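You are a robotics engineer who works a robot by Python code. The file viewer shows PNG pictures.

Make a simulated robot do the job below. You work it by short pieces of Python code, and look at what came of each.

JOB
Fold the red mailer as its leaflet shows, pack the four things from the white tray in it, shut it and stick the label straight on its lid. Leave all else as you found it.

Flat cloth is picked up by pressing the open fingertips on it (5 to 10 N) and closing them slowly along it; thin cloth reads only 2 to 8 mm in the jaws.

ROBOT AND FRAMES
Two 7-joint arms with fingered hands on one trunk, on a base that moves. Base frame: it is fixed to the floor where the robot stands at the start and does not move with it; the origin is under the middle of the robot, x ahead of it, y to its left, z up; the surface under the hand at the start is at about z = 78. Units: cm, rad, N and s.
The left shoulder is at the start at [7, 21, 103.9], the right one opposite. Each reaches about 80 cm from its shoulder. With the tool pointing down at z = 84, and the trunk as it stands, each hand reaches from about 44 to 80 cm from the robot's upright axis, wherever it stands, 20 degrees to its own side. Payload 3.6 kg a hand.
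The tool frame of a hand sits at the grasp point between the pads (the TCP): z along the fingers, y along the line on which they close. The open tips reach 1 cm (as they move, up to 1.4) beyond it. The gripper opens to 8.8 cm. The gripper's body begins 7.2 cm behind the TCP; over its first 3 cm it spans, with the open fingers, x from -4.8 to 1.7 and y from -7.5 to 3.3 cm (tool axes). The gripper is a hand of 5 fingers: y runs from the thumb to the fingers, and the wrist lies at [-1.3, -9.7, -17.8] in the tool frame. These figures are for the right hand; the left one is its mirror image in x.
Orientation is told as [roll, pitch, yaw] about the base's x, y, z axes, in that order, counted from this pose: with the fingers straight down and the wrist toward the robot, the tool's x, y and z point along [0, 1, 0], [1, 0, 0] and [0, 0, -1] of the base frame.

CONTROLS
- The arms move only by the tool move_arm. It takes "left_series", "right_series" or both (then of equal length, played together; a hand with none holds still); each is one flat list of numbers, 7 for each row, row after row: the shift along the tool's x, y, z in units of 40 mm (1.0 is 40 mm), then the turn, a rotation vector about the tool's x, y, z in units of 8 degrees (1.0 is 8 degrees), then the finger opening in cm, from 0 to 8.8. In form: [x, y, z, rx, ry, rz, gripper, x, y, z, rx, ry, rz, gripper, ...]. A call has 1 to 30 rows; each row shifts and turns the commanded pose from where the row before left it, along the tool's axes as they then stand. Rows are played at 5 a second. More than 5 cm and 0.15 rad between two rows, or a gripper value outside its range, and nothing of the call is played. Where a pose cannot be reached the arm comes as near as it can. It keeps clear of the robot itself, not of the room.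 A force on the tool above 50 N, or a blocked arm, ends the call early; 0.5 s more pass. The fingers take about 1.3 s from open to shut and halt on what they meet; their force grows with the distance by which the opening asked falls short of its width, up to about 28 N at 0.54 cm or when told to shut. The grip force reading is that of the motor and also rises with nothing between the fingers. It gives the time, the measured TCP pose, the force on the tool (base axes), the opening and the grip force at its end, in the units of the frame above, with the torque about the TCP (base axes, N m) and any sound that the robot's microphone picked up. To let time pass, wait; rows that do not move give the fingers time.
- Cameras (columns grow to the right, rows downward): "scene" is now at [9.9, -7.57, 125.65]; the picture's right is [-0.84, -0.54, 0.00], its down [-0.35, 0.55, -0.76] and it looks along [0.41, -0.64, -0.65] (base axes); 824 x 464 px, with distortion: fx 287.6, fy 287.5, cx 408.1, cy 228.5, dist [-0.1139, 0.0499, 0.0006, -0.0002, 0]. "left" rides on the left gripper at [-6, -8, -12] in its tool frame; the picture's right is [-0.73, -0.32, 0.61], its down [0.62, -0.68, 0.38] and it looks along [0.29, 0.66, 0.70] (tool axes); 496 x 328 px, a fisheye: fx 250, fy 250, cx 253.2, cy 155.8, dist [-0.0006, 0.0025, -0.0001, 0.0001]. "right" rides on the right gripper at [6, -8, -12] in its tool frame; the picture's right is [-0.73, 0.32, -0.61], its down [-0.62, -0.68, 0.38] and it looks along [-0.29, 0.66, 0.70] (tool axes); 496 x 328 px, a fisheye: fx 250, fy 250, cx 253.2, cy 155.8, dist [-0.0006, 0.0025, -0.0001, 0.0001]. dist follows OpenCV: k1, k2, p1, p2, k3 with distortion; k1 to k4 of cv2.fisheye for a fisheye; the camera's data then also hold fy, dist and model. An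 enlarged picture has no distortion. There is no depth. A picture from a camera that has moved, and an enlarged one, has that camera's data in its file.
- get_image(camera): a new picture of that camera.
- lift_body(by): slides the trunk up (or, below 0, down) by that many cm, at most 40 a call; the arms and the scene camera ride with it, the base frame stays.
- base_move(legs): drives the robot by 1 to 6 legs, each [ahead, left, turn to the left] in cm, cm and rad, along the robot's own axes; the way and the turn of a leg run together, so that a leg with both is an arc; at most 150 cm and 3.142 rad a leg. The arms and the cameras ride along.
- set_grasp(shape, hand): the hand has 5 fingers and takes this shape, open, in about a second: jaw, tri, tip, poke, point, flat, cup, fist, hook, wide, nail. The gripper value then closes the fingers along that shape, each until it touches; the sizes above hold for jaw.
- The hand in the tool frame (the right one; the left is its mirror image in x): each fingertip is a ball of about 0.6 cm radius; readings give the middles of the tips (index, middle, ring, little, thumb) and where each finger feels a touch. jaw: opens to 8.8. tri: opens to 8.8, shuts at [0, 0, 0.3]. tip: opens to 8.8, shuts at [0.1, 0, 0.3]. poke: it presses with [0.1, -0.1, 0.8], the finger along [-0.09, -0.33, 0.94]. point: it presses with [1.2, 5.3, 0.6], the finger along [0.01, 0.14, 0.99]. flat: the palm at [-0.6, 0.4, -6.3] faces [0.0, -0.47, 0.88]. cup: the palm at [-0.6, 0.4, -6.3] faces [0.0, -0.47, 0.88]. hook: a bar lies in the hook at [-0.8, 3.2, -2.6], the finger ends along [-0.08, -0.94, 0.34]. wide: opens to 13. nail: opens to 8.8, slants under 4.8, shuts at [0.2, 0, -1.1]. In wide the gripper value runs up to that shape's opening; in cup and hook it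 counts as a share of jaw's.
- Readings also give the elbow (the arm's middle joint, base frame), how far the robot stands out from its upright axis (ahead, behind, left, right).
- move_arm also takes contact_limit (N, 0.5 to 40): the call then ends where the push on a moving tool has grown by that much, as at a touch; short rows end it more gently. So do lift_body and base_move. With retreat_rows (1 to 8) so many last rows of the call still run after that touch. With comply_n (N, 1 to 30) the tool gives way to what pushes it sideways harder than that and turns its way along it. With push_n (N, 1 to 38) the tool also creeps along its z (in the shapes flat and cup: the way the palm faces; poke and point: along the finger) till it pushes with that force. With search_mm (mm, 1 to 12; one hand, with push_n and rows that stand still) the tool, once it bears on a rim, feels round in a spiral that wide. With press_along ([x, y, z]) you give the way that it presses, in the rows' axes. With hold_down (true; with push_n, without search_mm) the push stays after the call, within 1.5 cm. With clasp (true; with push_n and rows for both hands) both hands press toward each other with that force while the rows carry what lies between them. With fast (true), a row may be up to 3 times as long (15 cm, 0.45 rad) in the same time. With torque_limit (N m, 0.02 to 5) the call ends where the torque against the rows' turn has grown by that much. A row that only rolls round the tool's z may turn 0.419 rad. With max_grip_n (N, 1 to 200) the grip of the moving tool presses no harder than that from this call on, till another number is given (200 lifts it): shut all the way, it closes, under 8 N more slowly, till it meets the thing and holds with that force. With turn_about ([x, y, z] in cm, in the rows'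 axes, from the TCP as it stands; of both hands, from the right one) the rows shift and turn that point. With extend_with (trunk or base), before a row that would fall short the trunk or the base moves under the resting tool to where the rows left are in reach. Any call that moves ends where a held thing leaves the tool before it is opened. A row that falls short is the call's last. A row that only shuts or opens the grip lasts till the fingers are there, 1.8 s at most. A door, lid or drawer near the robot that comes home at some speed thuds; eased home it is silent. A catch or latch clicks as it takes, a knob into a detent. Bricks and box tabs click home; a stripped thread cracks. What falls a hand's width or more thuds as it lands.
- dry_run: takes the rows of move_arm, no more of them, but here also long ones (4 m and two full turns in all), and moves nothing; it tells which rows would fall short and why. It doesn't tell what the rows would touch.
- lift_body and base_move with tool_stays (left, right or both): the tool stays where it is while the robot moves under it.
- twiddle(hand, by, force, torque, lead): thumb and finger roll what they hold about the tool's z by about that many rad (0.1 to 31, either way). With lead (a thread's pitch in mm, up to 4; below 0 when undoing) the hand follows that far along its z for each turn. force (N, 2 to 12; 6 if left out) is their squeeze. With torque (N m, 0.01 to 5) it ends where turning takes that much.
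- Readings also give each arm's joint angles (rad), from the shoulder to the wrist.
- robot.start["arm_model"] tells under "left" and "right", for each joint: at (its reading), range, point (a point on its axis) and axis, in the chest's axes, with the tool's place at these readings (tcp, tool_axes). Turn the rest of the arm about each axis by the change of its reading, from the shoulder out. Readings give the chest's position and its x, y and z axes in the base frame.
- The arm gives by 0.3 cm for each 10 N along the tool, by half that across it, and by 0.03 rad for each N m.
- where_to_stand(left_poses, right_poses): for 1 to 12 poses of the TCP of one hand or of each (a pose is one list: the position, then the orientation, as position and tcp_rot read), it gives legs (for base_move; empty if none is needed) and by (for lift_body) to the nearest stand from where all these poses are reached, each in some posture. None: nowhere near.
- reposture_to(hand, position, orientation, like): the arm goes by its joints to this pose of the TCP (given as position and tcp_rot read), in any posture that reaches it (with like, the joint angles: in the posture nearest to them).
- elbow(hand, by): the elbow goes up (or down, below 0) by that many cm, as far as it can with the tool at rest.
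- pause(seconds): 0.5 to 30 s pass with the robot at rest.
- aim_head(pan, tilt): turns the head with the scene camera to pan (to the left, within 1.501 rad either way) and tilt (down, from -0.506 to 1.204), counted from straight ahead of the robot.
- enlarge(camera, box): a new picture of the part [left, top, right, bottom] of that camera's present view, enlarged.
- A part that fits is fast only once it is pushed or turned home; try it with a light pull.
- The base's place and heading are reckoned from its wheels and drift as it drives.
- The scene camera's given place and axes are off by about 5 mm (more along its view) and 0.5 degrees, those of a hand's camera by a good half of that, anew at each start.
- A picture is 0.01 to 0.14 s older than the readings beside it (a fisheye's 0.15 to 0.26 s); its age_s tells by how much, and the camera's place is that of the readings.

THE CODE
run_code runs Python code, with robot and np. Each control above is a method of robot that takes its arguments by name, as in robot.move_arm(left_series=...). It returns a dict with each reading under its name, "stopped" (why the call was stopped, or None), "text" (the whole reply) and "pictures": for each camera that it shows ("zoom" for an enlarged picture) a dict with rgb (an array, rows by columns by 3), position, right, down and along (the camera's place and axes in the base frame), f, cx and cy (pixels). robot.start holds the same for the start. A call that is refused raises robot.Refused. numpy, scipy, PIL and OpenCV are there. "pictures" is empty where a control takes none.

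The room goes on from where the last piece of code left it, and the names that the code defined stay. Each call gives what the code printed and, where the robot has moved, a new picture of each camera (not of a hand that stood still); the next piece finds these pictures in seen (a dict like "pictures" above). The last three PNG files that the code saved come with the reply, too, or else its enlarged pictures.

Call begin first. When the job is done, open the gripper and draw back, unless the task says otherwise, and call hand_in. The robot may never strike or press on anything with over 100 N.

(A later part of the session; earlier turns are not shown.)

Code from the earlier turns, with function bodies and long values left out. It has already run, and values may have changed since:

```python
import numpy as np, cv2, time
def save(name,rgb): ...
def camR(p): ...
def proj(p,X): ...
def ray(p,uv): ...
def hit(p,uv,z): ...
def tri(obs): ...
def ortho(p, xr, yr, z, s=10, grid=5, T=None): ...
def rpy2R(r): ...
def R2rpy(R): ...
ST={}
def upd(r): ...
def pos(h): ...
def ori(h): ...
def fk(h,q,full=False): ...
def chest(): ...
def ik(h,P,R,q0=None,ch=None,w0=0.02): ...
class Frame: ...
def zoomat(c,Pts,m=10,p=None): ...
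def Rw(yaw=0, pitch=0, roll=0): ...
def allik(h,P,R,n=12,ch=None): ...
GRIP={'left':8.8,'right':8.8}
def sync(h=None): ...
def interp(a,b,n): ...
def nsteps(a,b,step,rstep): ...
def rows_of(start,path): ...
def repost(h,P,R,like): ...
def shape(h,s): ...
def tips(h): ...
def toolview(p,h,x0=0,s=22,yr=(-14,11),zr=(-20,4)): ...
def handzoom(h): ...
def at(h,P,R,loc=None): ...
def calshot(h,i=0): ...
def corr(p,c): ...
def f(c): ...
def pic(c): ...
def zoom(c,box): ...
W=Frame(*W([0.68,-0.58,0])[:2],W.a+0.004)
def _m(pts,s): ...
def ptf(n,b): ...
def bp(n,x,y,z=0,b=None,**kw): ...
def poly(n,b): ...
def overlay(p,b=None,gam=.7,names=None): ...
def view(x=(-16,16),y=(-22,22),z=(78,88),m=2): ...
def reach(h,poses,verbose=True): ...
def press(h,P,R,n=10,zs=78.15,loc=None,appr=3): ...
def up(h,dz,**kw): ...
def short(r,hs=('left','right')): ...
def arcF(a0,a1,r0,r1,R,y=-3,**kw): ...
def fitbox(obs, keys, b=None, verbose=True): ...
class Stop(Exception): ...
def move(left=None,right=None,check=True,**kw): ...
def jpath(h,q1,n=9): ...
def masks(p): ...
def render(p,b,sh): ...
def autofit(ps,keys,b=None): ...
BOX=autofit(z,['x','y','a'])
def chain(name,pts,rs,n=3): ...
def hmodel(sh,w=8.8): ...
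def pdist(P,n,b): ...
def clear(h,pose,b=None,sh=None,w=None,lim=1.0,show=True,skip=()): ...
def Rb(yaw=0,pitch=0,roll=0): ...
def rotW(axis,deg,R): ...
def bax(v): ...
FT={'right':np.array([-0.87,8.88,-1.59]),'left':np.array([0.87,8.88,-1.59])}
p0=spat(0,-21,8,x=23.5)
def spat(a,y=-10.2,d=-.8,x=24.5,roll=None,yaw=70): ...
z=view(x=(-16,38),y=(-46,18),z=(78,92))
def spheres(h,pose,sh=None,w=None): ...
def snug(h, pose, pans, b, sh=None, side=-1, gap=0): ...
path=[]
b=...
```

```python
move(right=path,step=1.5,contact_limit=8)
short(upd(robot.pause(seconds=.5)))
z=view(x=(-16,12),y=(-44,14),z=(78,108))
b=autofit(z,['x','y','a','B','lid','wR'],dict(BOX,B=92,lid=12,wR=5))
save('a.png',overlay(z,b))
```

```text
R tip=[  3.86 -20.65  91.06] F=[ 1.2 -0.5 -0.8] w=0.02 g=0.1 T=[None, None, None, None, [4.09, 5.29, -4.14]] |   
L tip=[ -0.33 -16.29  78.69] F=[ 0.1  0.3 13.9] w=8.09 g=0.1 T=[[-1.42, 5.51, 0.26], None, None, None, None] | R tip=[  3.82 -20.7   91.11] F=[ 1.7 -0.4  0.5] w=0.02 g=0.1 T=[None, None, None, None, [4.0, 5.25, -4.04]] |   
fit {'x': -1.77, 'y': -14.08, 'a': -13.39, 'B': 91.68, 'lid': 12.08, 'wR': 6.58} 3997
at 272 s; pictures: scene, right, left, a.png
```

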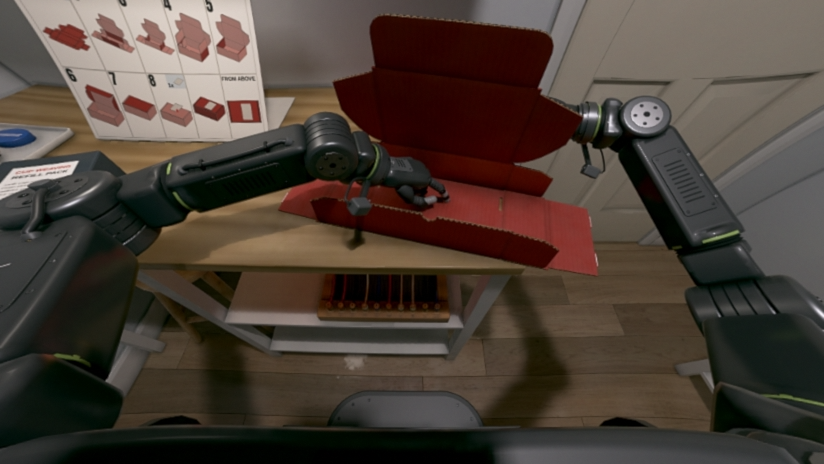

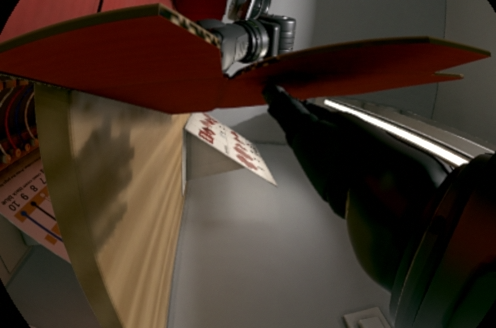

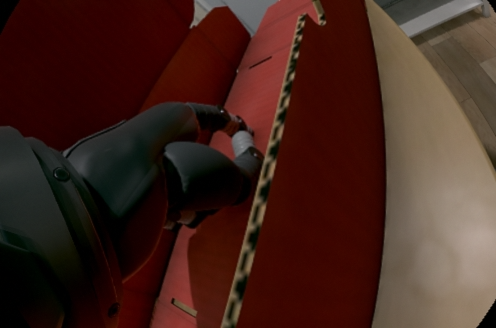

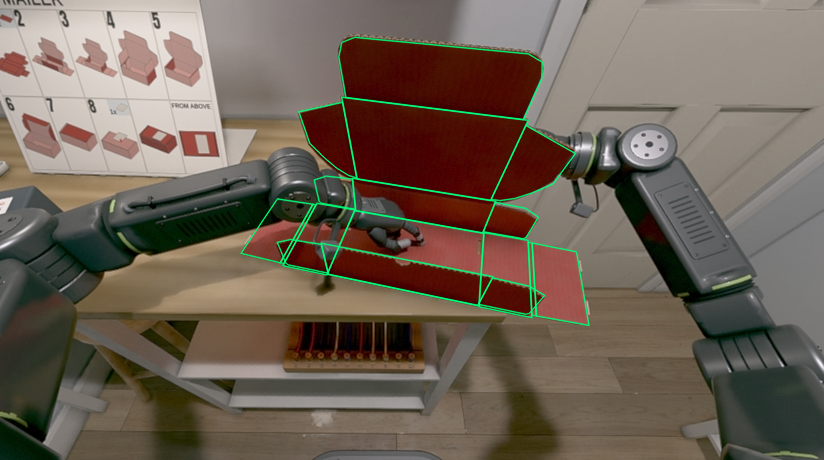

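```python
BOX.update(x=b['x'])
move(right=path[-2::-1],step=2.5)
z=view(x=(-16,30),y=(-44,14),z=(78,105))
b=autofit(z,['B','lid','wR'],dict(BOX,B=45,lid=2,wR=2)); save('a.png',overlay(z,b))
bb=dict(BOX,B=137,lid=10)
for P,yw,pt,ro in[((-3,10.5),-75,22,0),((-3,10.5),-75,15,0),((-3,10.5),-80,18,12),((-3,10.5),-80,18,-12),((-2,11),-72,20,0),((-2.5,9),-78,22,0)]:
    p=at('left',bp('base',*P,.7),Rb(yw,pt,ro)); print(P,yw,pt,ro,reach('left',[p],False)); clear('left',p,bb,lim=1.2)
```

```text
R tip=[ 14.12 -24.69  86.66] F=[ 0.5 -0.3  1. ] w=0.02 g=0.1 |   
fit {'B': 49.91, 'lid': 8.07, 'wR': 5.62} 3787
(-3, 10.5) -75 22 0 [(0.0, [0.97, 0.92, -1.05, 1.79, 2.05, -0.99, -1.01])]
   [('base', {'iT': -0.0, 'i2': 0.3}), ('eFL', {'t0': 1.2, 't1': 1.2}), ('eBL', {'l0': 1.0}), ('SL', {'t2': 0.4, 'm2': 0.6, 't1': 0.7}), ('wL', {'palm': -0.2, 'r0': 0.2, 'm0': 0.8}), ('table', {'iT': 0.3, 'i2': 0.6, 't2': 0.7})]
(-3, 10.5) -75 15 0 [(0.0, [1.1, 0.92, -1.15, 1.81, 1.96, -1.02, -0.89])]
   [('base', {'iT': -0.0, 'i2': 0.3}), ('eBL', {'l0': 0.8, 'l1': 1.0}), ('SL', {'t2': 0.9, 'iT': 1.0, 'i2': 1.1}), ('wL', {'palm': -0.9, 'r0': -0.6, 'm0': 0.2}), ('table', {'iT': 0.3, 'i2': 0.6})]
(-3, 10.5) -80 18 12 [(0.0, [0.99, 0.96, -1.06, 1.89, 1.91, -0.91, -1.03])]
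   [('base', {'iT': -0.0, 'i2': 0.3}), ('eFL', {'t0': 0.5, 'palm': 0.6, 't1': 1.0}), ('SL', {'t2': 0.5, 't1': 0.9, 'iT': 1.0}), ('wL', {'palm': -1.2, 'r0': -0.3, 'l0': -0.1}), ('table', {'iT': 0.3, 'i2': 0.6, 't2': 0.8})]
(-3, 10.5) -80 18 -12 [(0.0, [1.17, 0.79, -1.24, 1.54, 2.22, -1.24, -1.05])]
   [('base', {'iT': -0.0, 'i2': 0.3}), ('eBL', {'l0': -0.5, 'palm': -0.5, 'r0': 0.7}), ('SL', {'m2': 0.6, 't2': 0.7, 'r2': 0.7}), ('wL', {'palm': -0.5, 'm0': -0.0, 'r0': 0.5}), ('table', {'iT': 0.3, 'i2': 0.6, 'm2': 0.9})]
(-2, 11) -72 20 0 [(0.0, [0.99, 0.92, -1.06, 1.79, 1.99, -0.97, -0.93])]
   [('base', {'iT': -0.0, 'i2': 0.3}), ('eBL', {'l0': 0.3, 'l1': 0.7}), ('SL', {'t2': 0.5, 'iT': 0.5, 'i2': 0.7}), ('wL', {'palm': -0.3, 'm0': 0.2, 'r0': 0.5}), ('table', {'iT': 0.3, 'i2': 0.6, 't2': 0.8})]
(-2.5, 9) -78 22 0 [(0.0, [1.0, 0.85, -1.06, 1.74, 2.05, -1.02, -1.03])]
   [('base', {'iT': -0.0, 'i2': 0.3, 't2': 0.8}), ('eBL', {'l0': 0.3, 'palm': 0.7, 'l1': 0.8}), ('SL', {'t2': 0.4, 'm2': 0.6, 't1': 0.7}), ('wL', {'palm': -0.7, 'r0': -0.5, 'm0': 0.3}), ('table', {'iT': 0.3, 'i2': 0.6, 't2': 0.7})]
at 275 s; pictures: scene, right, left, a.png
```

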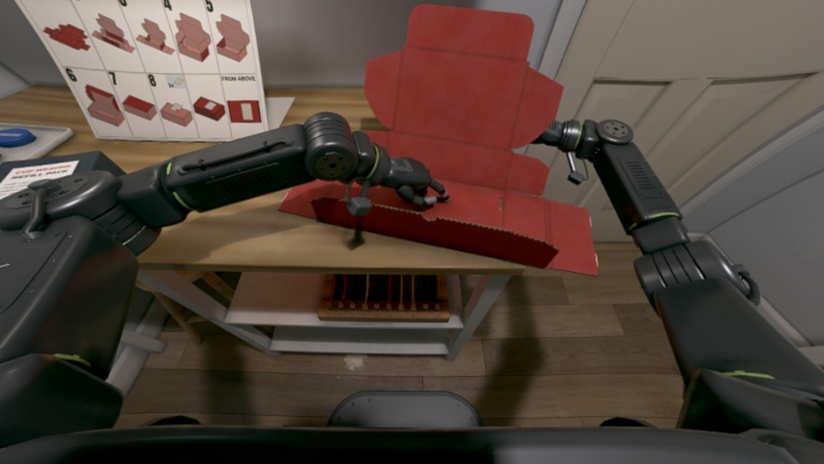

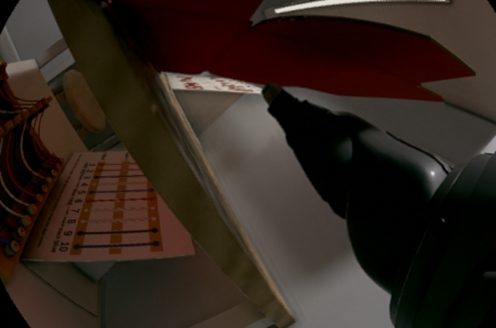

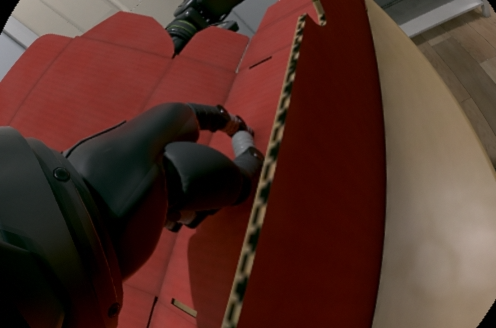

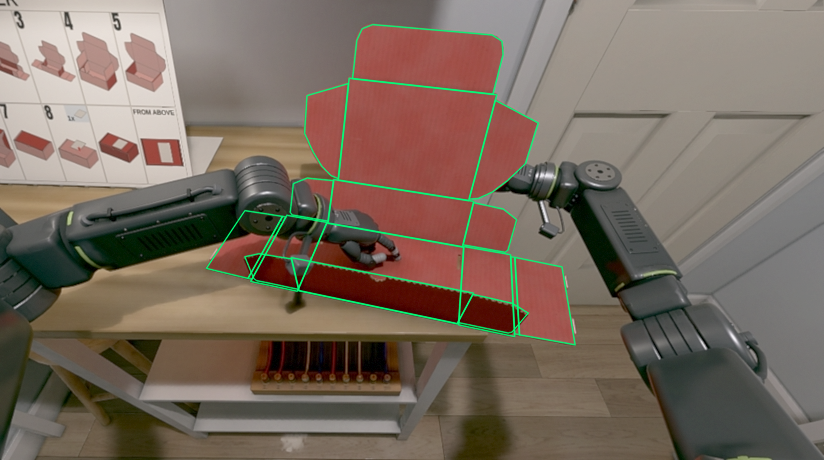

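```python
BOX.update(B=50,lid=8,wR=5)
up('left',2,quiet=True); sync('left')
RLh=Rb(-76,20)
move(left=[at('left',bp('base',1,3,5),Rb(-70,14)),at('left',bp('base',-2.5,10.8,3.5),RLh)],contact_limit=4)
press('left',bp('base',-2.8,10.8)[:2],RLh,13)
path=[]
for a,y,x,yw,ro in[(45,0,21.5,92,30),(60,2,21.5,94,40),(75,3,21,96,50),(90,3,21,98,58),(105,3,20.5,98,66),(120,3,20.5,98,74),(130,3,20.5,98,80),(137,3,20.5,98,84)]:
    b=dict(BOX,B=a,lid=10,wR=5); p=snug('right',spat(a,y,-.8,x,roll=ro,yaw=yw),['lid','B'],b); path.append(p)
    print(a,reach('right',[p],False)); clear('right',p,b,lim=.6)
r=move(right=path,dry=True)
```

```text
OFF left 0.82 0.018
L tip=[-1.59 -2.95 81.41] F=[-0.5 -0.1 -0.2] w=0.00 g=0.1 |   
L tip=[-1.95 -3.06 78.72] F=[ 0.1 -0.1  1.6] w=0.00 g=0.1 T=[[-1.21, 5.38, 0.28], None, None, None, None] |  STOP:stopped in row 6 (left hand): the force on the tool changed by as much as was asked; the c 
pressed left [-1.95 -3.06 78.72] [-1.98 -3.32 78.65] [ 1.2  3.4 10.2]
45 [(0.0, [0.96, 0.54, -0.64, 0.94, 2.25, -1.22, -1.95])]
   [('lid', {'tT': 0.0, 'palm': 0.4, 'iT': 0.4})]
60 [(0.0, [0.95, 0.56, -0.64, 1.12, 2.2, -1.14, -1.98])]
   [('lid', {'tT': 0.0, 't1': 0.5, 'iT': 0.6})]
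75 [(0.0, [0.92, 0.61, -0.63, 1.31, 2.14, -1.08, -2.02])]
   [('lid', {'tT': 0.0, 't1': 0.5})]
90 [(0.0, [0.88, 0.67, -0.61, 1.48, 2.08, -1.03, -2.04])]
   [('lid', {'tT': 0.0, 't1': 0.5})]
105 [(0.0, [0.79, 0.7, -0.55, 1.65, 2.01, -0.97, -2.07])]
   [('lid', {'tT': 0.0, 't1': 0.5})]
120 [(0.0, [0.7, 0.74, -0.51, 1.81, 1.94, -0.9, -2.11])]
   [('lid', {'tT': 0.0, 't1': 0.5})]
130 [(0.0, [0.63, 0.77, -0.48, 1.91, 1.89, -0.85, -2.17])]
   [('lid', {'tT': 0.0, 't1': 0.5}), ('eBR', {'cam': 0.6})]
137 [(0.0, [0.57, 0.75, -0.43, 1.97, 1.84, -0.85, -2.2])]
   [('lid', {'tT': 0.0, 't1': 0.5}), ('eBR', {'cam': 0.4})]
every row is in reach
right fingertips at the last pose, as now bent (base frame): [[37.5, -72.6, 87.2], [38.0, -71.5, 88.9], [38.2, -72.1, 90.8], [38.5, -74.1, 92.8], [37.0, -76.6, 85.2]]
at 287 s; pictures: scene, left
```

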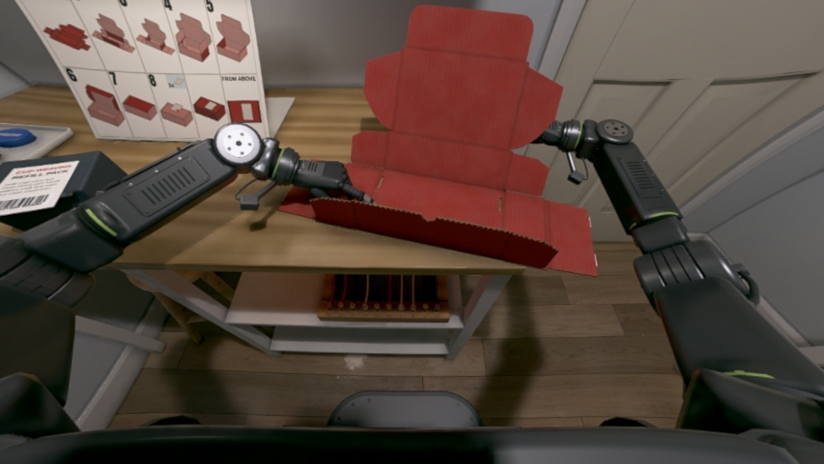

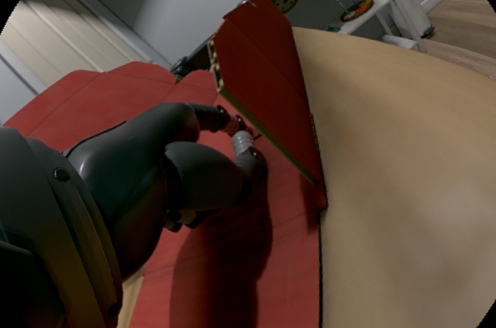

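```python
print(W.inv(ST['left_elbow']))
def bpose(a,y,x,yw,ro):
    b=dict(BOX,B=a,lid=10,wR=5); return snug('right',spat(a,y,-.8,x,roll=ro,yaw=yw),['lid','B'],b)
path=[bpose(*t) for t in[(45,0,21.5,92,30),(60,2,21.5,94,40),(75,3,21,96,50),(90,3,21,98,58),(105,3,20.5,99,64),(120,3,20.5,101,70)]]
move(right=path,step=1.5,contact_limit=8)
short(upd(robot.pause(seconds=.5)))
z=view(x=(-16,12),y=(-44,14),z=(78,108))
b=autofit(z,['x','y','a','B','lid'],dict(BOX,B=118,lid=12,wR=5))
save('a.png',overlay(z,b))
```

```text
[-23.22716758  34.99095263  88.8       ]
R tip=[  1.62 -12.68  88.79] F=[ 2.7 -0.5 -0.1] w=0.02 g=0.0 T=[None, None, None, None, [4.11, 5.25, -4.0]] |   
L tip=[-1.96 -3.49 78.46] F=[-0.8  1.9 13.4] w=0.00 g=0.0 T=[[-1.24, 5.21, 0.28], None, None, None, None] | R tip=[  1.55 -12.74  88.94] F=[ 1.9 -0.9  0.4] w=8.06 g=0.1 T=[None, None, None, None, [4.1, 5.31, -4.13]] |   
fit {'x': -1.85, 'y': -14.0, 'a': -13.96, 'B': 122.05, 'lid': 15.77} 4091
at 296 s; pictures: scene, right, a.png
```

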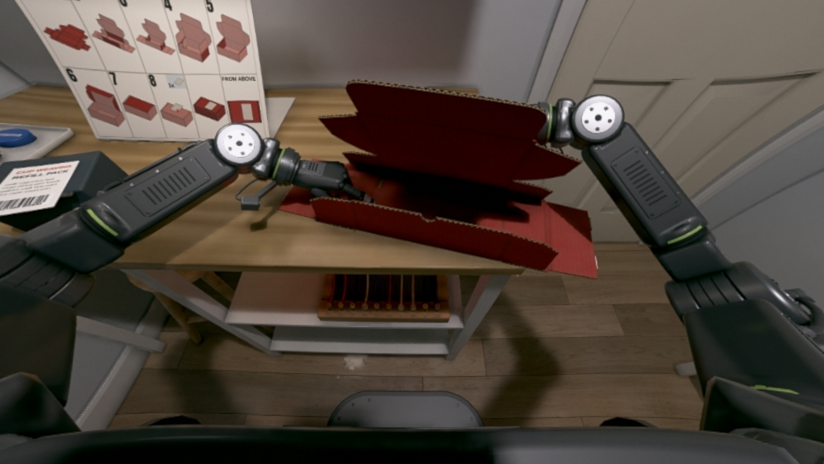

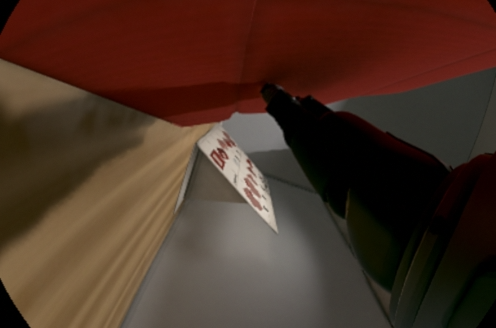

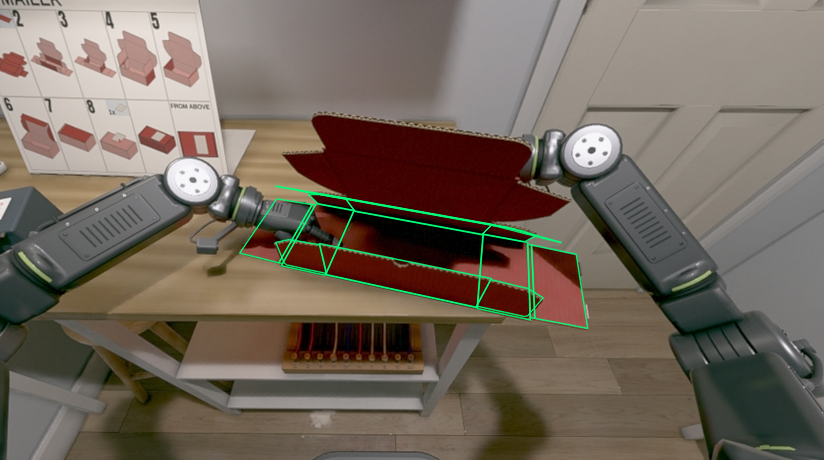

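```python
def masks(p):
    a=cv2.GaussianBlur(p['rgb'].astype(np.float32),(0,0),.8)+1; r,g,b=a[...,0],a[...,1],a[...,2]
    red=(g/r<0.55)&(r>22); other=(g/r>0.62)&(r>95)|((g/r>0.62)&(b/r<0.72)&(r>45))
    return red,other
b=fitbox([(z,'wL',(27.2,17.65),(283,153)),(z,'wR',(27.2,-17.65),(570,198)),(z,'eBR',(13.4,-19.05),(535,229))],['B','lid'],dict(BOX,B=110,lid=10,a=-13.9))
b=autofit(z,['B','lid','T'],b)
save('a.png',overlay(z,b))
```

```text
{'B': 112.68, 'lid': 8.73} [-0.2 -3.1  1.   2.8  2.2  0. ]
fit {'B': 114.34, 'lid': 8.43, 'T': -3.24} 5826
at 296 s; pictures: a.png
```

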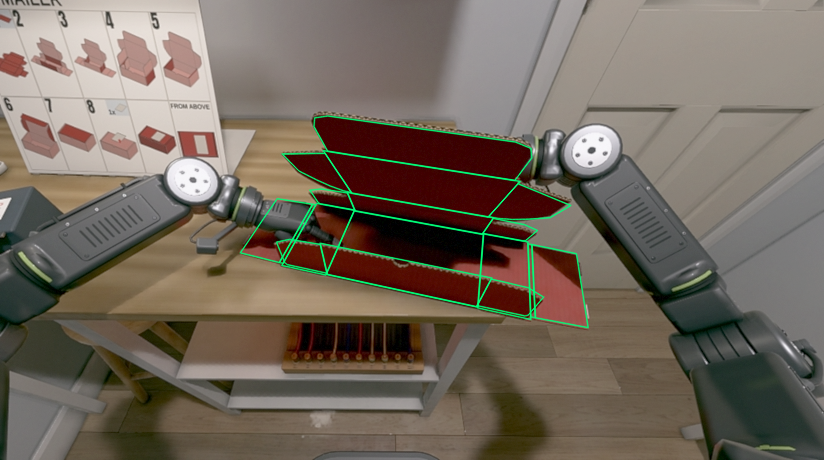

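```python
BOX.update(a=-13.9)
p2=[bpose(*t) for t in[(130,3,20.5,102,76),(142,3,20.5,103,84)]]
move(right=p2,step=1,contact_limit=8)
short(upd(robot.pause(seconds=1)))
z1=view(x=(-16,12),y=(-44,14),z=(78,108))
move(right=[p2[0]]+path[:1:-1],step=2.5)
z=view(x=(-16,12),y=(-44,14),z=(78,108))
b1=autofit(z1,['B','lid'],dict(BOX,B=136,lid=8,wR=5))
b=autofit(z,['x','y','a','B','lid'],dict(BOX,B=90,lid=8,wR=5))
save('a.png',np.vstack([overlay(z1,b1),overlay(z,b)]))
```

```text
R tip=[ -2.39 -12.23  86.49] F=[ 4.  -1.9  2.1] w=8.06 g=0.1 T=[None, None, None, None, [3.41, 5.59, -3.9]] |   
L tip=[-1.95 -3.47 78.48] F=[-1.3  0.8 12.9] w=0.00 g=0.1 T=[[-1.13, 5.17, 0.31], None, None, None, None] | R tip=[ -2.38 -12.17  86.5 ] F=[ 3.  -1.3  2.4] w=8.06 g=0.1 T=[None, None, None, None, [3.48, 5.49, -3.94]] |   
R tip=[  9.41 -14.83  89.33] F=[ 0.6 -0.4  0.1] w=8.06 g=0.0 |   
fit {'B': 162.5, 'lid': -17.36} 6787
fit {'x': -2.11, 'y': -13.95, 'a': -15.03, 'B': 95.14, 'lid': 10.59} 5821
at 301 s; pictures: scene, right, a.png
```

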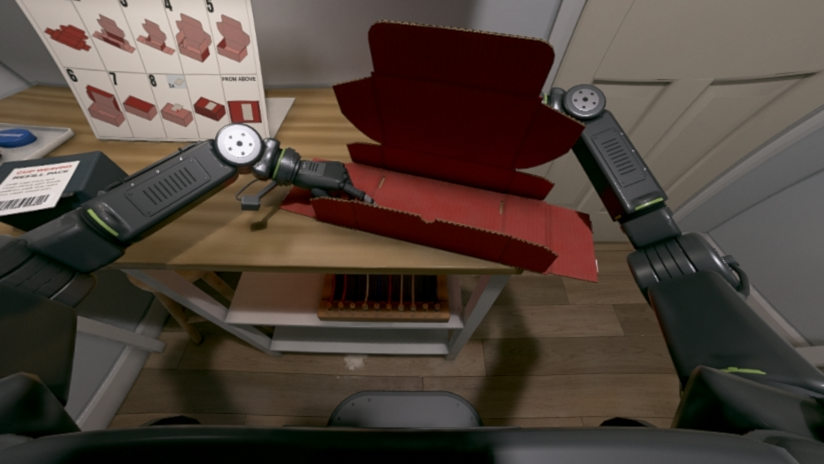

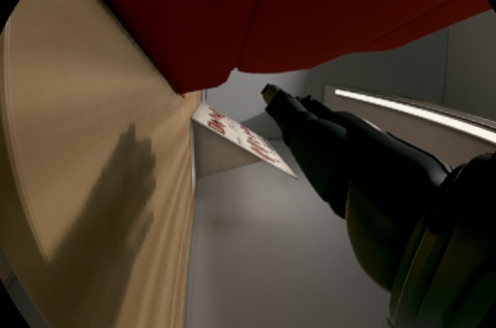

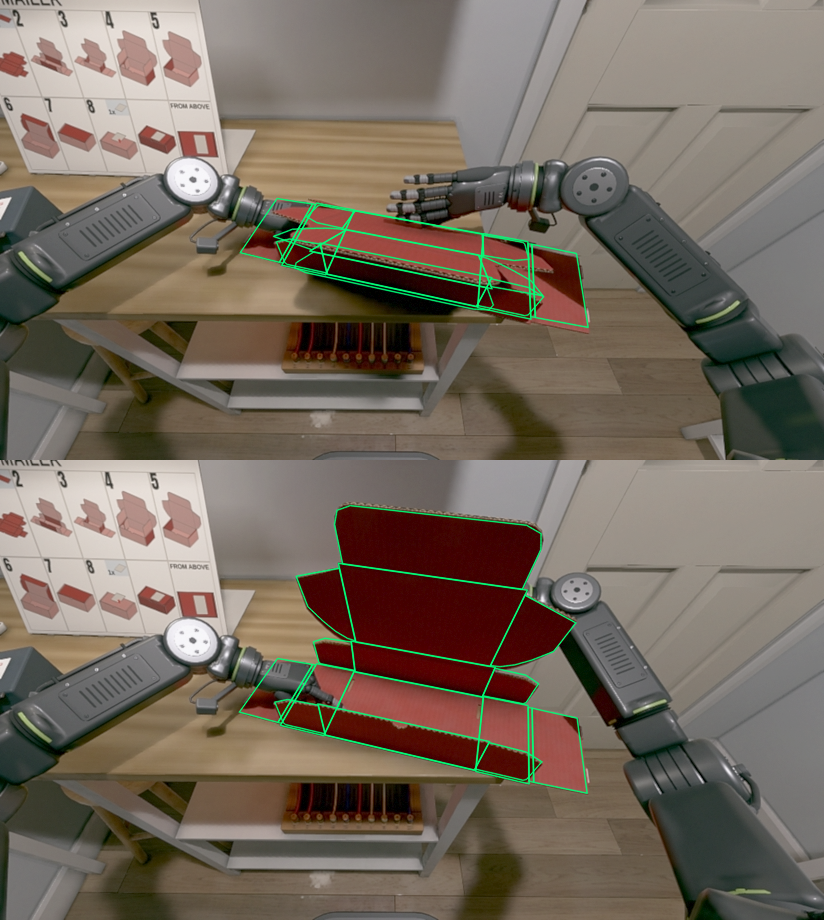

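```python
BOX.update({k:b[k] for k in('x','y','a','B','lid')})
up('right',bax([2,-26,5]),quiet=True)
shape('right','point'); GRIP['right']=8.8
RP=Rb(40,35)
move(right=[at('right',bp('base',2,-27,21),Rb(65,35)),at('right',bp('base',-6,-18,21),RP),at('right',bp('base',-3,-2,20.5),RP)]); sync('right')
print(ST['right_joint angles'])
def lidpush(B,l,x=28,y=0,R=None): return at('right',bp('lid',x,y,.85,B=B,lid=l),RP if R is None else R)
pp=[lidpush(95,12),lidpush(88,5),lidpush(80,-2),lidpush(73,-9)]
move(right=pp,step=1.2,contact_limit=6); short(upd(robot.pause(seconds=1)))
z1=view(x=(-16,22),y=(-44,14),z=(78,108)); b1=autofit(z1,['B','lid'],dict(BOX,B=73,lid=-9))
move(right=pp[-2::-1]+[at('right',bp('base',-3,-8,20.5),RP)],step=2.5)
z=view(x=(-16,22),y=(-44,14),z=(78,108)); b=autofit(z,['B','lid'],dict(BOX,B=88,lid=0))
save('a.png',np.vstack([overlay(z1,b1),overlay(z,b)]))
```

```text
Traceback (most recent call last):
  File "code40", line 3, in <module>
    up('right',bax([2,-26,5]),quiet=True)
    ~~^^^^^^^^^^^^^^^^^^^^^^^^^^^^^^^^^^^
  File "code18", line 9, in up
    return move(**{h:[(W.inv(CMD[h][0])+np.array([0,0,dz]) if np.isscalar(dz) else W.inv(CMD[h][0])+np.array(dz),None)]},**kw)
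  File "code24", line 10, in move
    raise Stop([l[:420] for l in r['text'].split('\n') if 'short' in l])
Stop: ['right hand would fall short: row 10, 11 (row 10: joint 5, 6 at its end (1 is at the shoulder); short by 0.7 cm and 0.0 rad; no clear posture reaches the last pose from here; it does with the base 10.0 cm ahead and 0.0 to the left; it does with the tool turned by [-0.157, 0.035, -0.192] rad about the base axes; with extend_with the robot looks for a place from which the rows are in reach)']
at 301 s; pictures: scene
```

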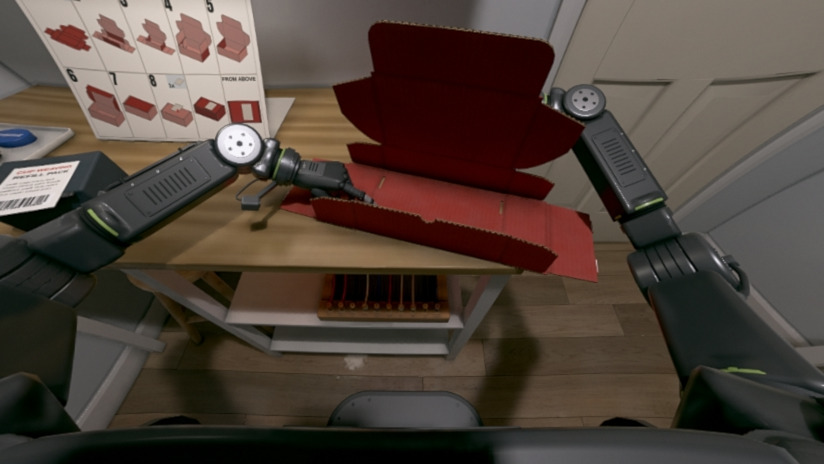

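```python
move(right=[at('right',bp('base',15,-12,14),rotW(bax([0,-1,0]),30,Rb(88,44)),FT['right']),at('right',bp('base',13,-23,17),Rb(72,40),FT['right'])])
shape('right','point'); GRIP['right']=8.8
RP=Rb(40,35)
move(right=[at('right',bp('base',2,-24,21),Rb(65,35)),at('right',bp('base',-4,-16,21),RP),at('right',bp('base',-2,-2,20.5),RP)]); sync('right')
print(ST['right_joint angles'])
def lidpush(B,l,x=28,y=0,R=None): return at('right',bp('lid',x,y,.85,B=B,lid=l),RP if R is None else R)
pp=[lidpush(95,12),lidpush(88,5),lidpush(80,-2),lidpush(73,-9)]
move(right=pp,step=1.2,contact_limit=6); short(upd(robot.pause(seconds=1)))
z1=view(x=(-16,22),y=(-44,14),z=(78,108)); b1=autofit(z1,['B','lid'],dict(BOX,B=73,lid=-9))
move(right=pp[-2::-1]+[at('right',bp('base',-2,-8,20.5),RP)],step=2.5)
z=view(x=(-16,22),y=(-44,14),z=(78,108)); b=autofit(z,['B','lid'],dict(BOX,B=88,lid=0))
save('a.png',np.vstack([overlay(z1,b1),overlay(z,b)]))
```

```text
R tip=[  2.39 -39.42  95.03] F=[-0.3  0.6 -0.3] w=8.06 g=0.1 |   
Traceback (most recent call last):
  File "code41", line 5, in <module>
    move(right=[at('right',bp('base',2,-24,21),Rb(65,35)),at('right',bp('base',-4,-16,21),RP),at('right',bp('base',-2,-2,20.5),RP)]); sync('right')
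    ~~~~^^^^^^^^^^^^^^^^^^^^^^^^^^^^^^^^^^^^^^^^^^^^^^^^^^^^^^^^^^^^^^^^^^^^^^^^^^^^^^^^^^^^^^^^^^^^^^^^^^^^^^^^^^^^^^^^^^^^^^^^^^^^
  File "code24", line 10, in move
    raise Stop([l[:420] for l in r['text'].split('\n') if 'short' in l])
Stop: ['right hand would fall short: row 9, 10, 11, 12, 13, 14, 15, 16 (row 9: joint 4 at its end (1 is at the shoulder); short by 2.4 cm and 0.087 rad; the last pose is in reach with the trunk moved by -10.0 cm; with extend_with the robot looks for a place from which the rows are in reach)']
at 306 s; pictures: scene, right, left
```

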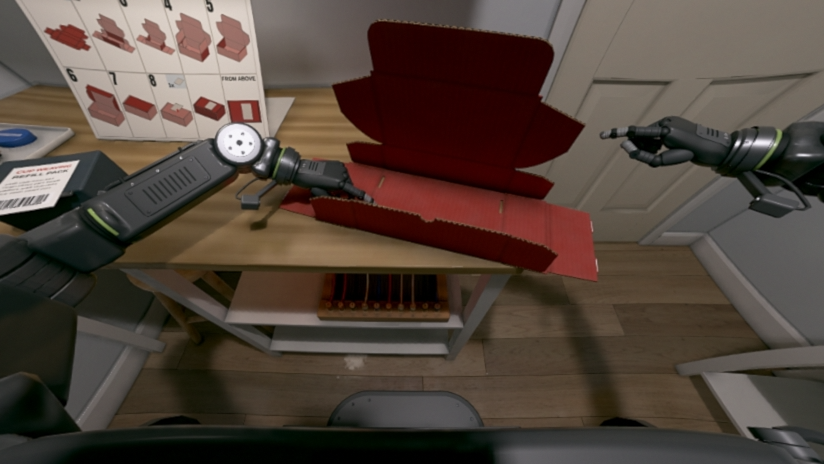

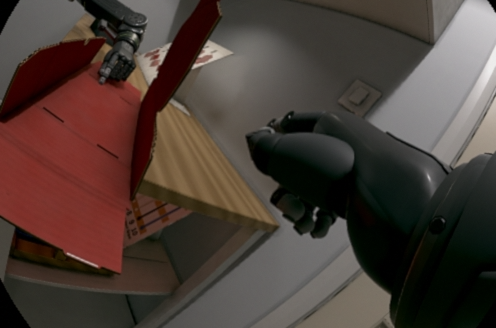

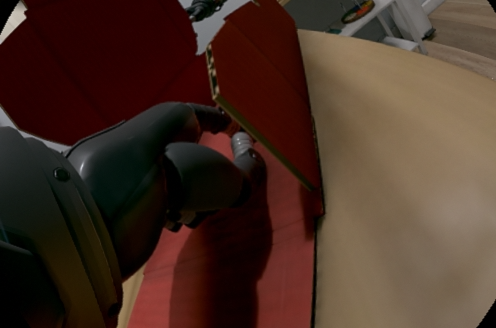

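```python
r=upd(robot.lift_body(by=16,tool_stays='both')); short(r); sync(); print(W.inv(chest()[0]))
RP=Rb(55,35)
move(right=[at('right',bp('base',2,-23,20),Rb(68,35)),at('right',bp('base',-1.5,-16,20.5),Rb(62,35)),at('right',bp('base',-1,-2,20.5),RP)]); sync('right')
print(ST['right_joint angles'])
def lidpush(B,l,x=28,y=0,R=None): return at('right',bp('lid',x,y,.85,B=B,lid=l),RP if R is None else R)
clear('right',lidpush(95,12),dict(BOX,B=95,lid=12))
pp=[lidpush(95,12),lidpush(88,5),lidpush(80,-2),lidpush(73,-9)]
move(right=pp,step=1.2,contact_limit=6); short(upd(robot.pause(seconds=1)))
z1=view(x=(-16,22),y=(-44,14),z=(78,108)); b1=autofit(z1,['B','lid'],dict(BOX,B=73,lid=-9))
move(right=pp[-2::-1]+[at('right',bp('base',-1,-8,20.5),RP)],step=2.5)
z=view(x=(-16,22),y=(-44,14),z=(78,108)); b=autofit(z,['B','lid'],dict(BOX,B=88,lid=0))
save('a.png',np.vstack([overlay(z1,b1),overlay(z,b)]))
```

```text
L tip=[-2.21 -3.44 78.57] F=[-1.6  0.3 16. ] w=8.04 g=0.0 T=[[-1.18, 5.1, 0.26], None, None, None, None] | R tip=[  1.91 -39.95  91.38] F=[-0.3 -0.9  0.1] w=8.07 g=0.0 |   
[-47.95168788  -9.14037067 114.21      ]
Traceback (most recent call last):
  File "code42", line 4, in <module>
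    move(right=[at('right',bp('base',2,-23,20),Rb(68,35)),at('right',bp('base',-1.5,-16,20.5),Rb(62,35)),at('right',bp('base',-1,-2,20.5),RP)]); sync('right')
    ~~~~^^^^^^^^^^^^^^^^^^^^^^^^^^^^^^^^^^^^^^^^^^^^^^^^^^^^^^^^^^^^^^^^^^^^^^^^^^^^^^^^^^^^^^^^^^^^^^^^^^^^^^^^^^^^^^^^^^^^^^^^^^^^^^^^^^^^^^^
  File "code24", line 10, in move
    raise Stop([l[:420] for l in r['text'].split('\n') if 'short' in l])
Stop: ['right hand would fall short: row 14 (row 14: joint 4 at its end (1 is at the shoulder); short by 1.3 cm and 0.017 rad; the last pose is in reach with the trunk moved by 5.0 cm; with extend_with the robot looks for a place from which the rows are in reach)']
at 308 s; pictures: scene, right
```

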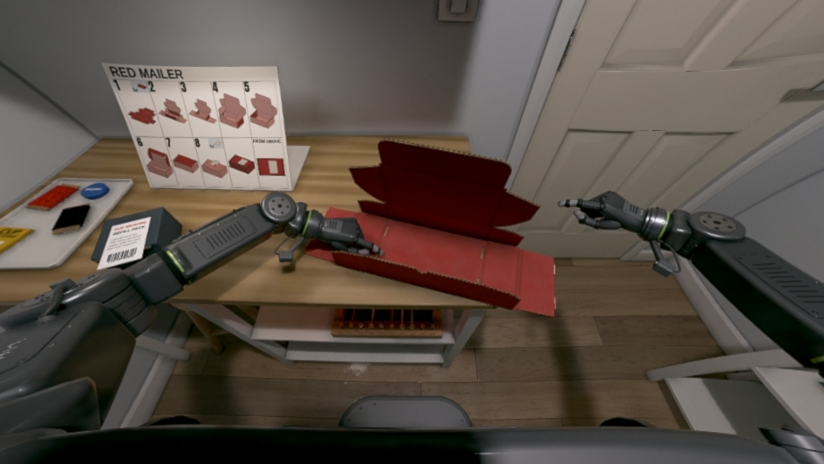

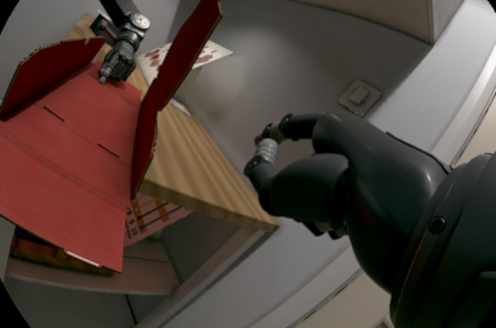

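```python
RP=Rb(64,45)
move(right=[at('right',bp('base',2,-23,19),Rb(68,40)),at('right',bp('base',-0.5,-16,20),RP),at('right',bp('base',-0.5,-2,20),RP)]); sync('right')
print(ST['right_joint angles'])
def lidpush(B,l,x=28,y=0,R=None): return at('right',bp('lid',x,y,.85,B=B,lid=l),RP if R is None else R)
clear('right',lidpush(95,12),dict(BOX,B=95,lid=12))
pp=[lidpush(95,12),lidpush(88,5),lidpush(80,-2),lidpush(73,-9)]
move(right=pp,step=1.2,contact_limit=6); short(upd(robot.pause(seconds=1)))
z1=view(x=(-16,22),y=(-44,14),z=(78,108)); b1=autofit(z1,['B','lid'],dict(BOX,B=73,lid=-9))
move(right=pp[-2::-1]+[at('right',bp('base',-0.5,-8,20),RP)],step=2.5)
z=view(x=(-16,22),y=(-44,14),z=(78,108)); b=autofit(z,['B','lid'],dict(BOX,B=88,lid=0))
save('a.png',np.vstack([overlay(z1,b1),overlay(z,b)]))
```

```text
R tip=[ -3.06 -15.58  97.69] F=[0.2 0.4 0.2] w=8.07 g=0.0 |   
[0.737, 1.276, -1.234, 2.342, 2.529, 0.216, -1.419]
   [('lid', {'palm': -1.4, 'lT': -0.7, 'r1': -0.6}), ('T', {'palm': -1.3, 'r0': -0.5, 'm0': -0.1}), ('wR', {'palm': -0.4})]
R tip=[ 11.84 -17.86  97.3 ] F=[-0.2  0.3 -0.7] w=8.07 g=0.1 T=[None, None, None, [-4.26, 1.03, -3.55], None] |   
L tip=[-1.96 -3.38 78.48] F=[-0.6 -1.2 13.5] w=8.04 g=0.0 T=[[-1.17, 5.25, 0.22], None, None, None, [-1.31, 0.5, -1.69]] | R tip=[ 11.86 -17.88  97.31] F=[0.3 0.2 0.4] w=8.07 g=0.0 |   
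fit {'B': 67.58, 'lid': -11.68} 7908
R tip=[ -4.84 -21.69  98.11] F=[-0.8  0.1  0.6] w=8.07 g=0.1 |   
fit {'B': 73.4, 'lid': 0.98} 6047
at 323 s; pictures: scene, right, a.png
```

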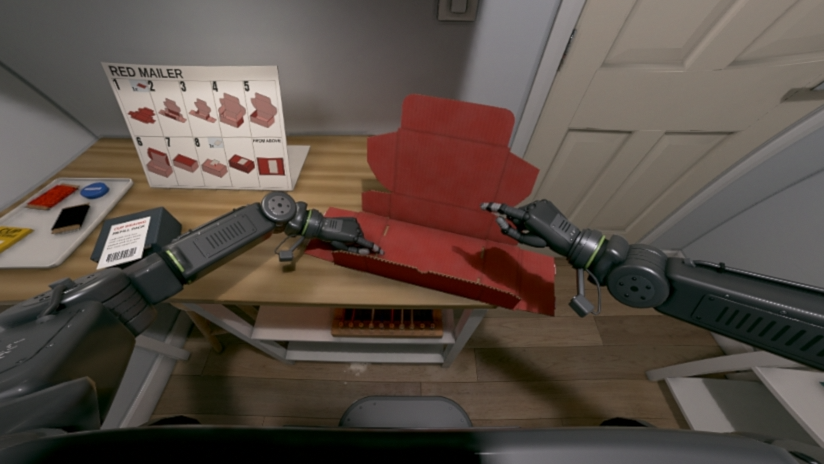

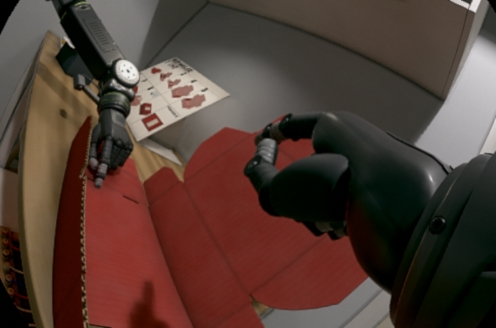

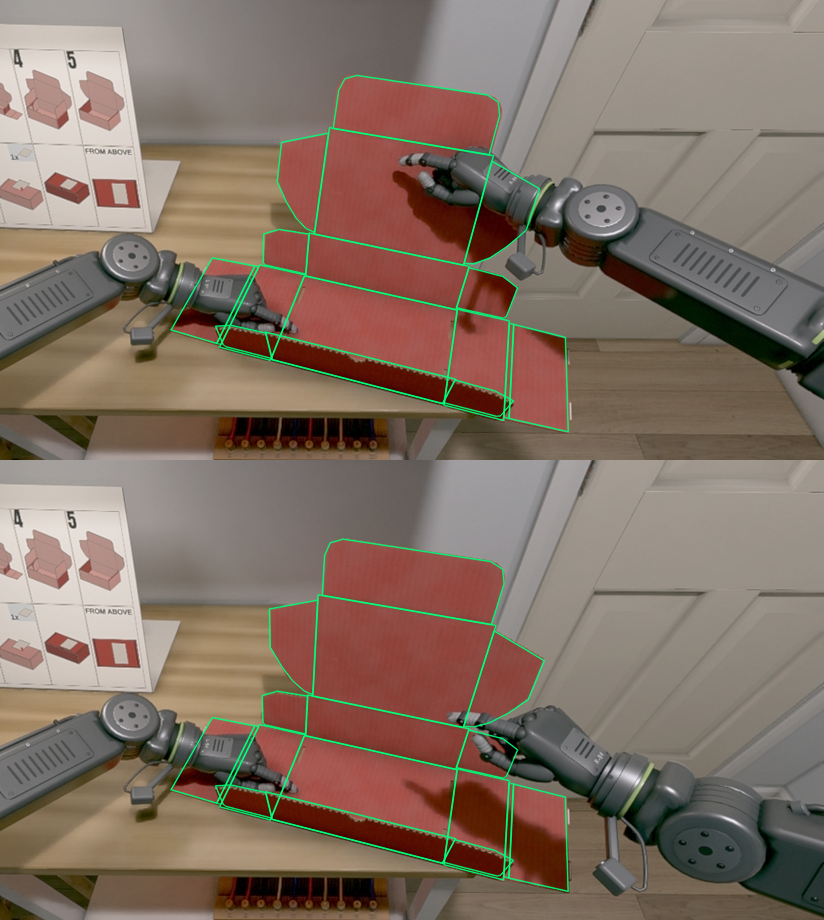

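```python
BOX.update(B=73.4,lid=1)
move(right=[at('right',bp('base',3,-24,19),Rb(68,40)),at('right',bp('base',12,-25,17),Rb(70,38))]); print(ST['right_joint angles'])
r=upd(robot.lift_body(by=-15,tool_stays='both')); short(r); sync(); print(W.inv(chest()[0]),ST['right_joint angles'])
shape('right','flat'); GRIP['right']=8.8
def bpose(a,y,x,yw,ro):
    b=dict(BOX,B=a,lid=1,wR=5); R=rotW(bax([0,-1,0]),ro,Rb(yw,48))
    return snug('right',at('right',bp('B',x,y,-1.2,B=a),R,[3.54,4.74,-3.82]),['B','lid'],b)
T=[(66,0,13.9,92,40),(80,0,13.9,96,46),(95,0,13.9,98,54),(110,0,13.9,100,62),(122,0,13.9,102,70),(132,0,13.9,103,76)]
path=[bpose(*t) for t in T]
for t,p in zip(T,path): print(t[0],reach('right',[p],False)); clear('right',p,dict(BOX,B=t[0]),lim=1.2)
```

```text
R tip=[  2.71 -41.57  95.02] F=[-0.5 -0.4 -1.1] w=8.07 g=0.0 |   
[0.487, 1.433, -0.81, 1.518, -0.185, 0.866, 1.368]
L tip=[-1.96 -3.32 78.63] F=[-0.   0.3 13.4] w=0.00 g=0.1 T=[[-1.21, 5.07, 0.36], None, None, None, None] | R tip=[  2.75 -41.7   95.13] F=[-0.8 -0.3 -0.4] w=8.07 g=0.0 |   
[-47.91852567  -9.09454199  99.31      ] [0.709, 1.564, -0.677, 1.632, -0.361, 0.927, 1.819]
66 [(0.0, [0.91, 0.65, -0.86, 1.27, -0.74, 0.88, 1.04])]
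   [('B', {'tT': 0.0, 't1': 0.5, 'iT': 1.0}), ('lid', {'palm': 0.5, 'iT': 0.5, 'i0': 0.5}), ('wR', {'flange': 1.2})]
80 [(0.0, [0.94, 0.68, -0.88, 1.34, -0.8, 0.89, 1.03])]
   [('B', {'tT': 0.0, 't1': 0.5, 'iT': 0.9}), ('lid', {'iT': 0.7, 'tT': 0.7, 'i0': 0.8})]
95 [(0.0, [0.93, 0.73, -0.88, 1.47, -0.86, 0.84, 0.99])]
   [('B', {'tT': 0.0, 't1': 0.5, 'iT': 1.0}), ('lid', {'tT': 0.7, 'iT': 0.8, 't1': 1.0})]
110 [(0.0, [0.91, 0.77, -0.88, 1.59, -0.94, 0.79, 0.96])]
   [('B', {'tT': 0.0, 't1': 0.5, 'iT': 1.1}), ('lid', {'tT': 0.7, 'iT': 1.0, 't1': 1.0})]
122 [(0.0, [0.9, 0.81, -0.88, 1.69, -1.02, 0.74, 0.93])]
   [('B', {'tT': 0.0, 't1': 0.6, 'iT': 1.0}), ('lid', {'tT': 0.7, 'iT': 1.0, 't1': 1.1})]
132 [(0.0, [0.89, 0.84, -0.89, 1.77, -1.09, 0.7, 0.9])]
   [('B', {'tT': 0.0, 't1': 0.6, 'iT': 1.1}), ('lid', {'tT': 0.7, 'iT': 1.0, 't1': 1.1})]
at 330 s; pictures: scene, right, left
```

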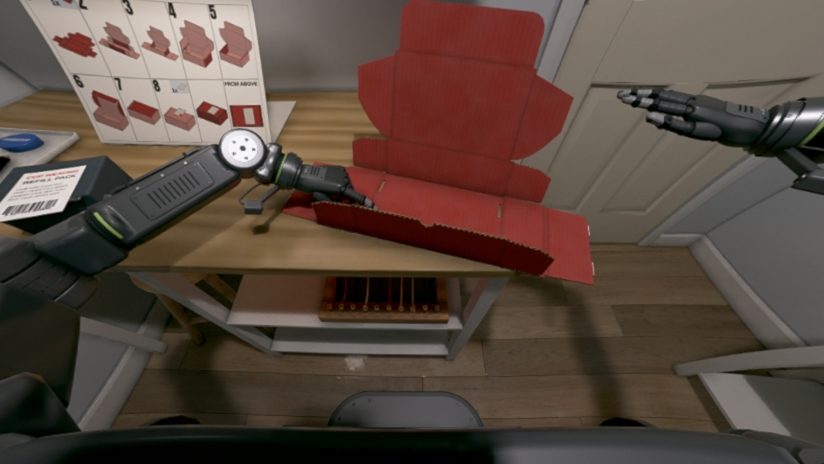

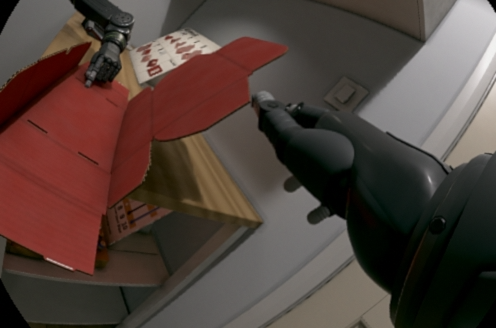

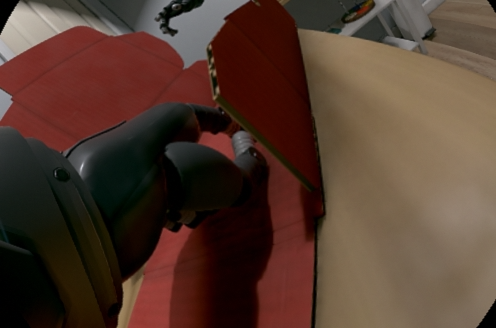

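```python
T=[(62,3,13.9,92,38),(80,3,13.9,96,46),(95,3,13.9,98,54),(110,3,13.9,100,62),(122,3,13.9,102,70),(134,3,13.9,103,76)]
path=[bpose(*t) for t in T]
pa=[(path[0][0]+bax([1.5,-25,2]),rotW([0,0,1],-14,path[0][1])),(path[0][0]+bax([1.5,-12,0.5]),rotW([0,0,1],-4,path[0][1])),path[0]]
for p in pa: clear('right',p,lim=1.2)
move(right=pa[:1]); sync('right'); move(right=pa[1:],contact_limit=4)
move(right=path[1:],step=1.2,contact_limit=10)
short(upd(robot.pause(seconds=1)))
z1=view(x=(-16,12),y=(-44,14),z=(78,108))
move(right=path[-2:0:-1]+[bpose(72,3,13.9,94,42)],step=2.5)
z=view(x=(-16,12),y=(-44,14),z=(78,108))
b=autofit(z,['x','y','a','B','lid'],dict(BOX,B=86,lid=1,wR=5))
save('a.png',np.vstack([overlay(z1,dict(b,B=128)),overlay(z,b)]))
```

```text
[]
   []
   [('table', {'cam': -0.6})]
R tip=[  8.01 -34.28  87.36] F=[ 0.9 -0.2 -0.5] w=0.00 g=0.0 |   
R tip=[ 11.92 -10.93  85.22] F=[ 0.5 -1.1 -0.4] w=0.00 g=0.2 |   
R tip=[ 2.98 -8.   84.91] F=[2.4 0.5 1.5] w=0.00 g=0.0 T=[None, None, None, None, [3.92, 5.3, -3.99]] |   
L tip=[-2.05 -3.38 78.56] F=[-1.  -0.7 13.8] w=8.09 g=0.1 T=[[-1.24, 5.13, 0.34], None, None, None, None] | R tip=[ 3.22 -7.98 84.89] F=[2.2 0.2 2.2] w=0.00 g=0.1 T=[None, None, None, None, [3.89, 5.31, -4.0]] |   
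R tip=[ 11.   -10.45  85.46] F=[ 1.7 -0.2  0.3] w=0.00 g=0.1 |   
fit {'x': -2.09, 'y': -13.99, 'a': -14.97, 'B': 96.77, 'lid': 2.92} 5243
at 349 s; pictures: scene, right, left, a.png
```

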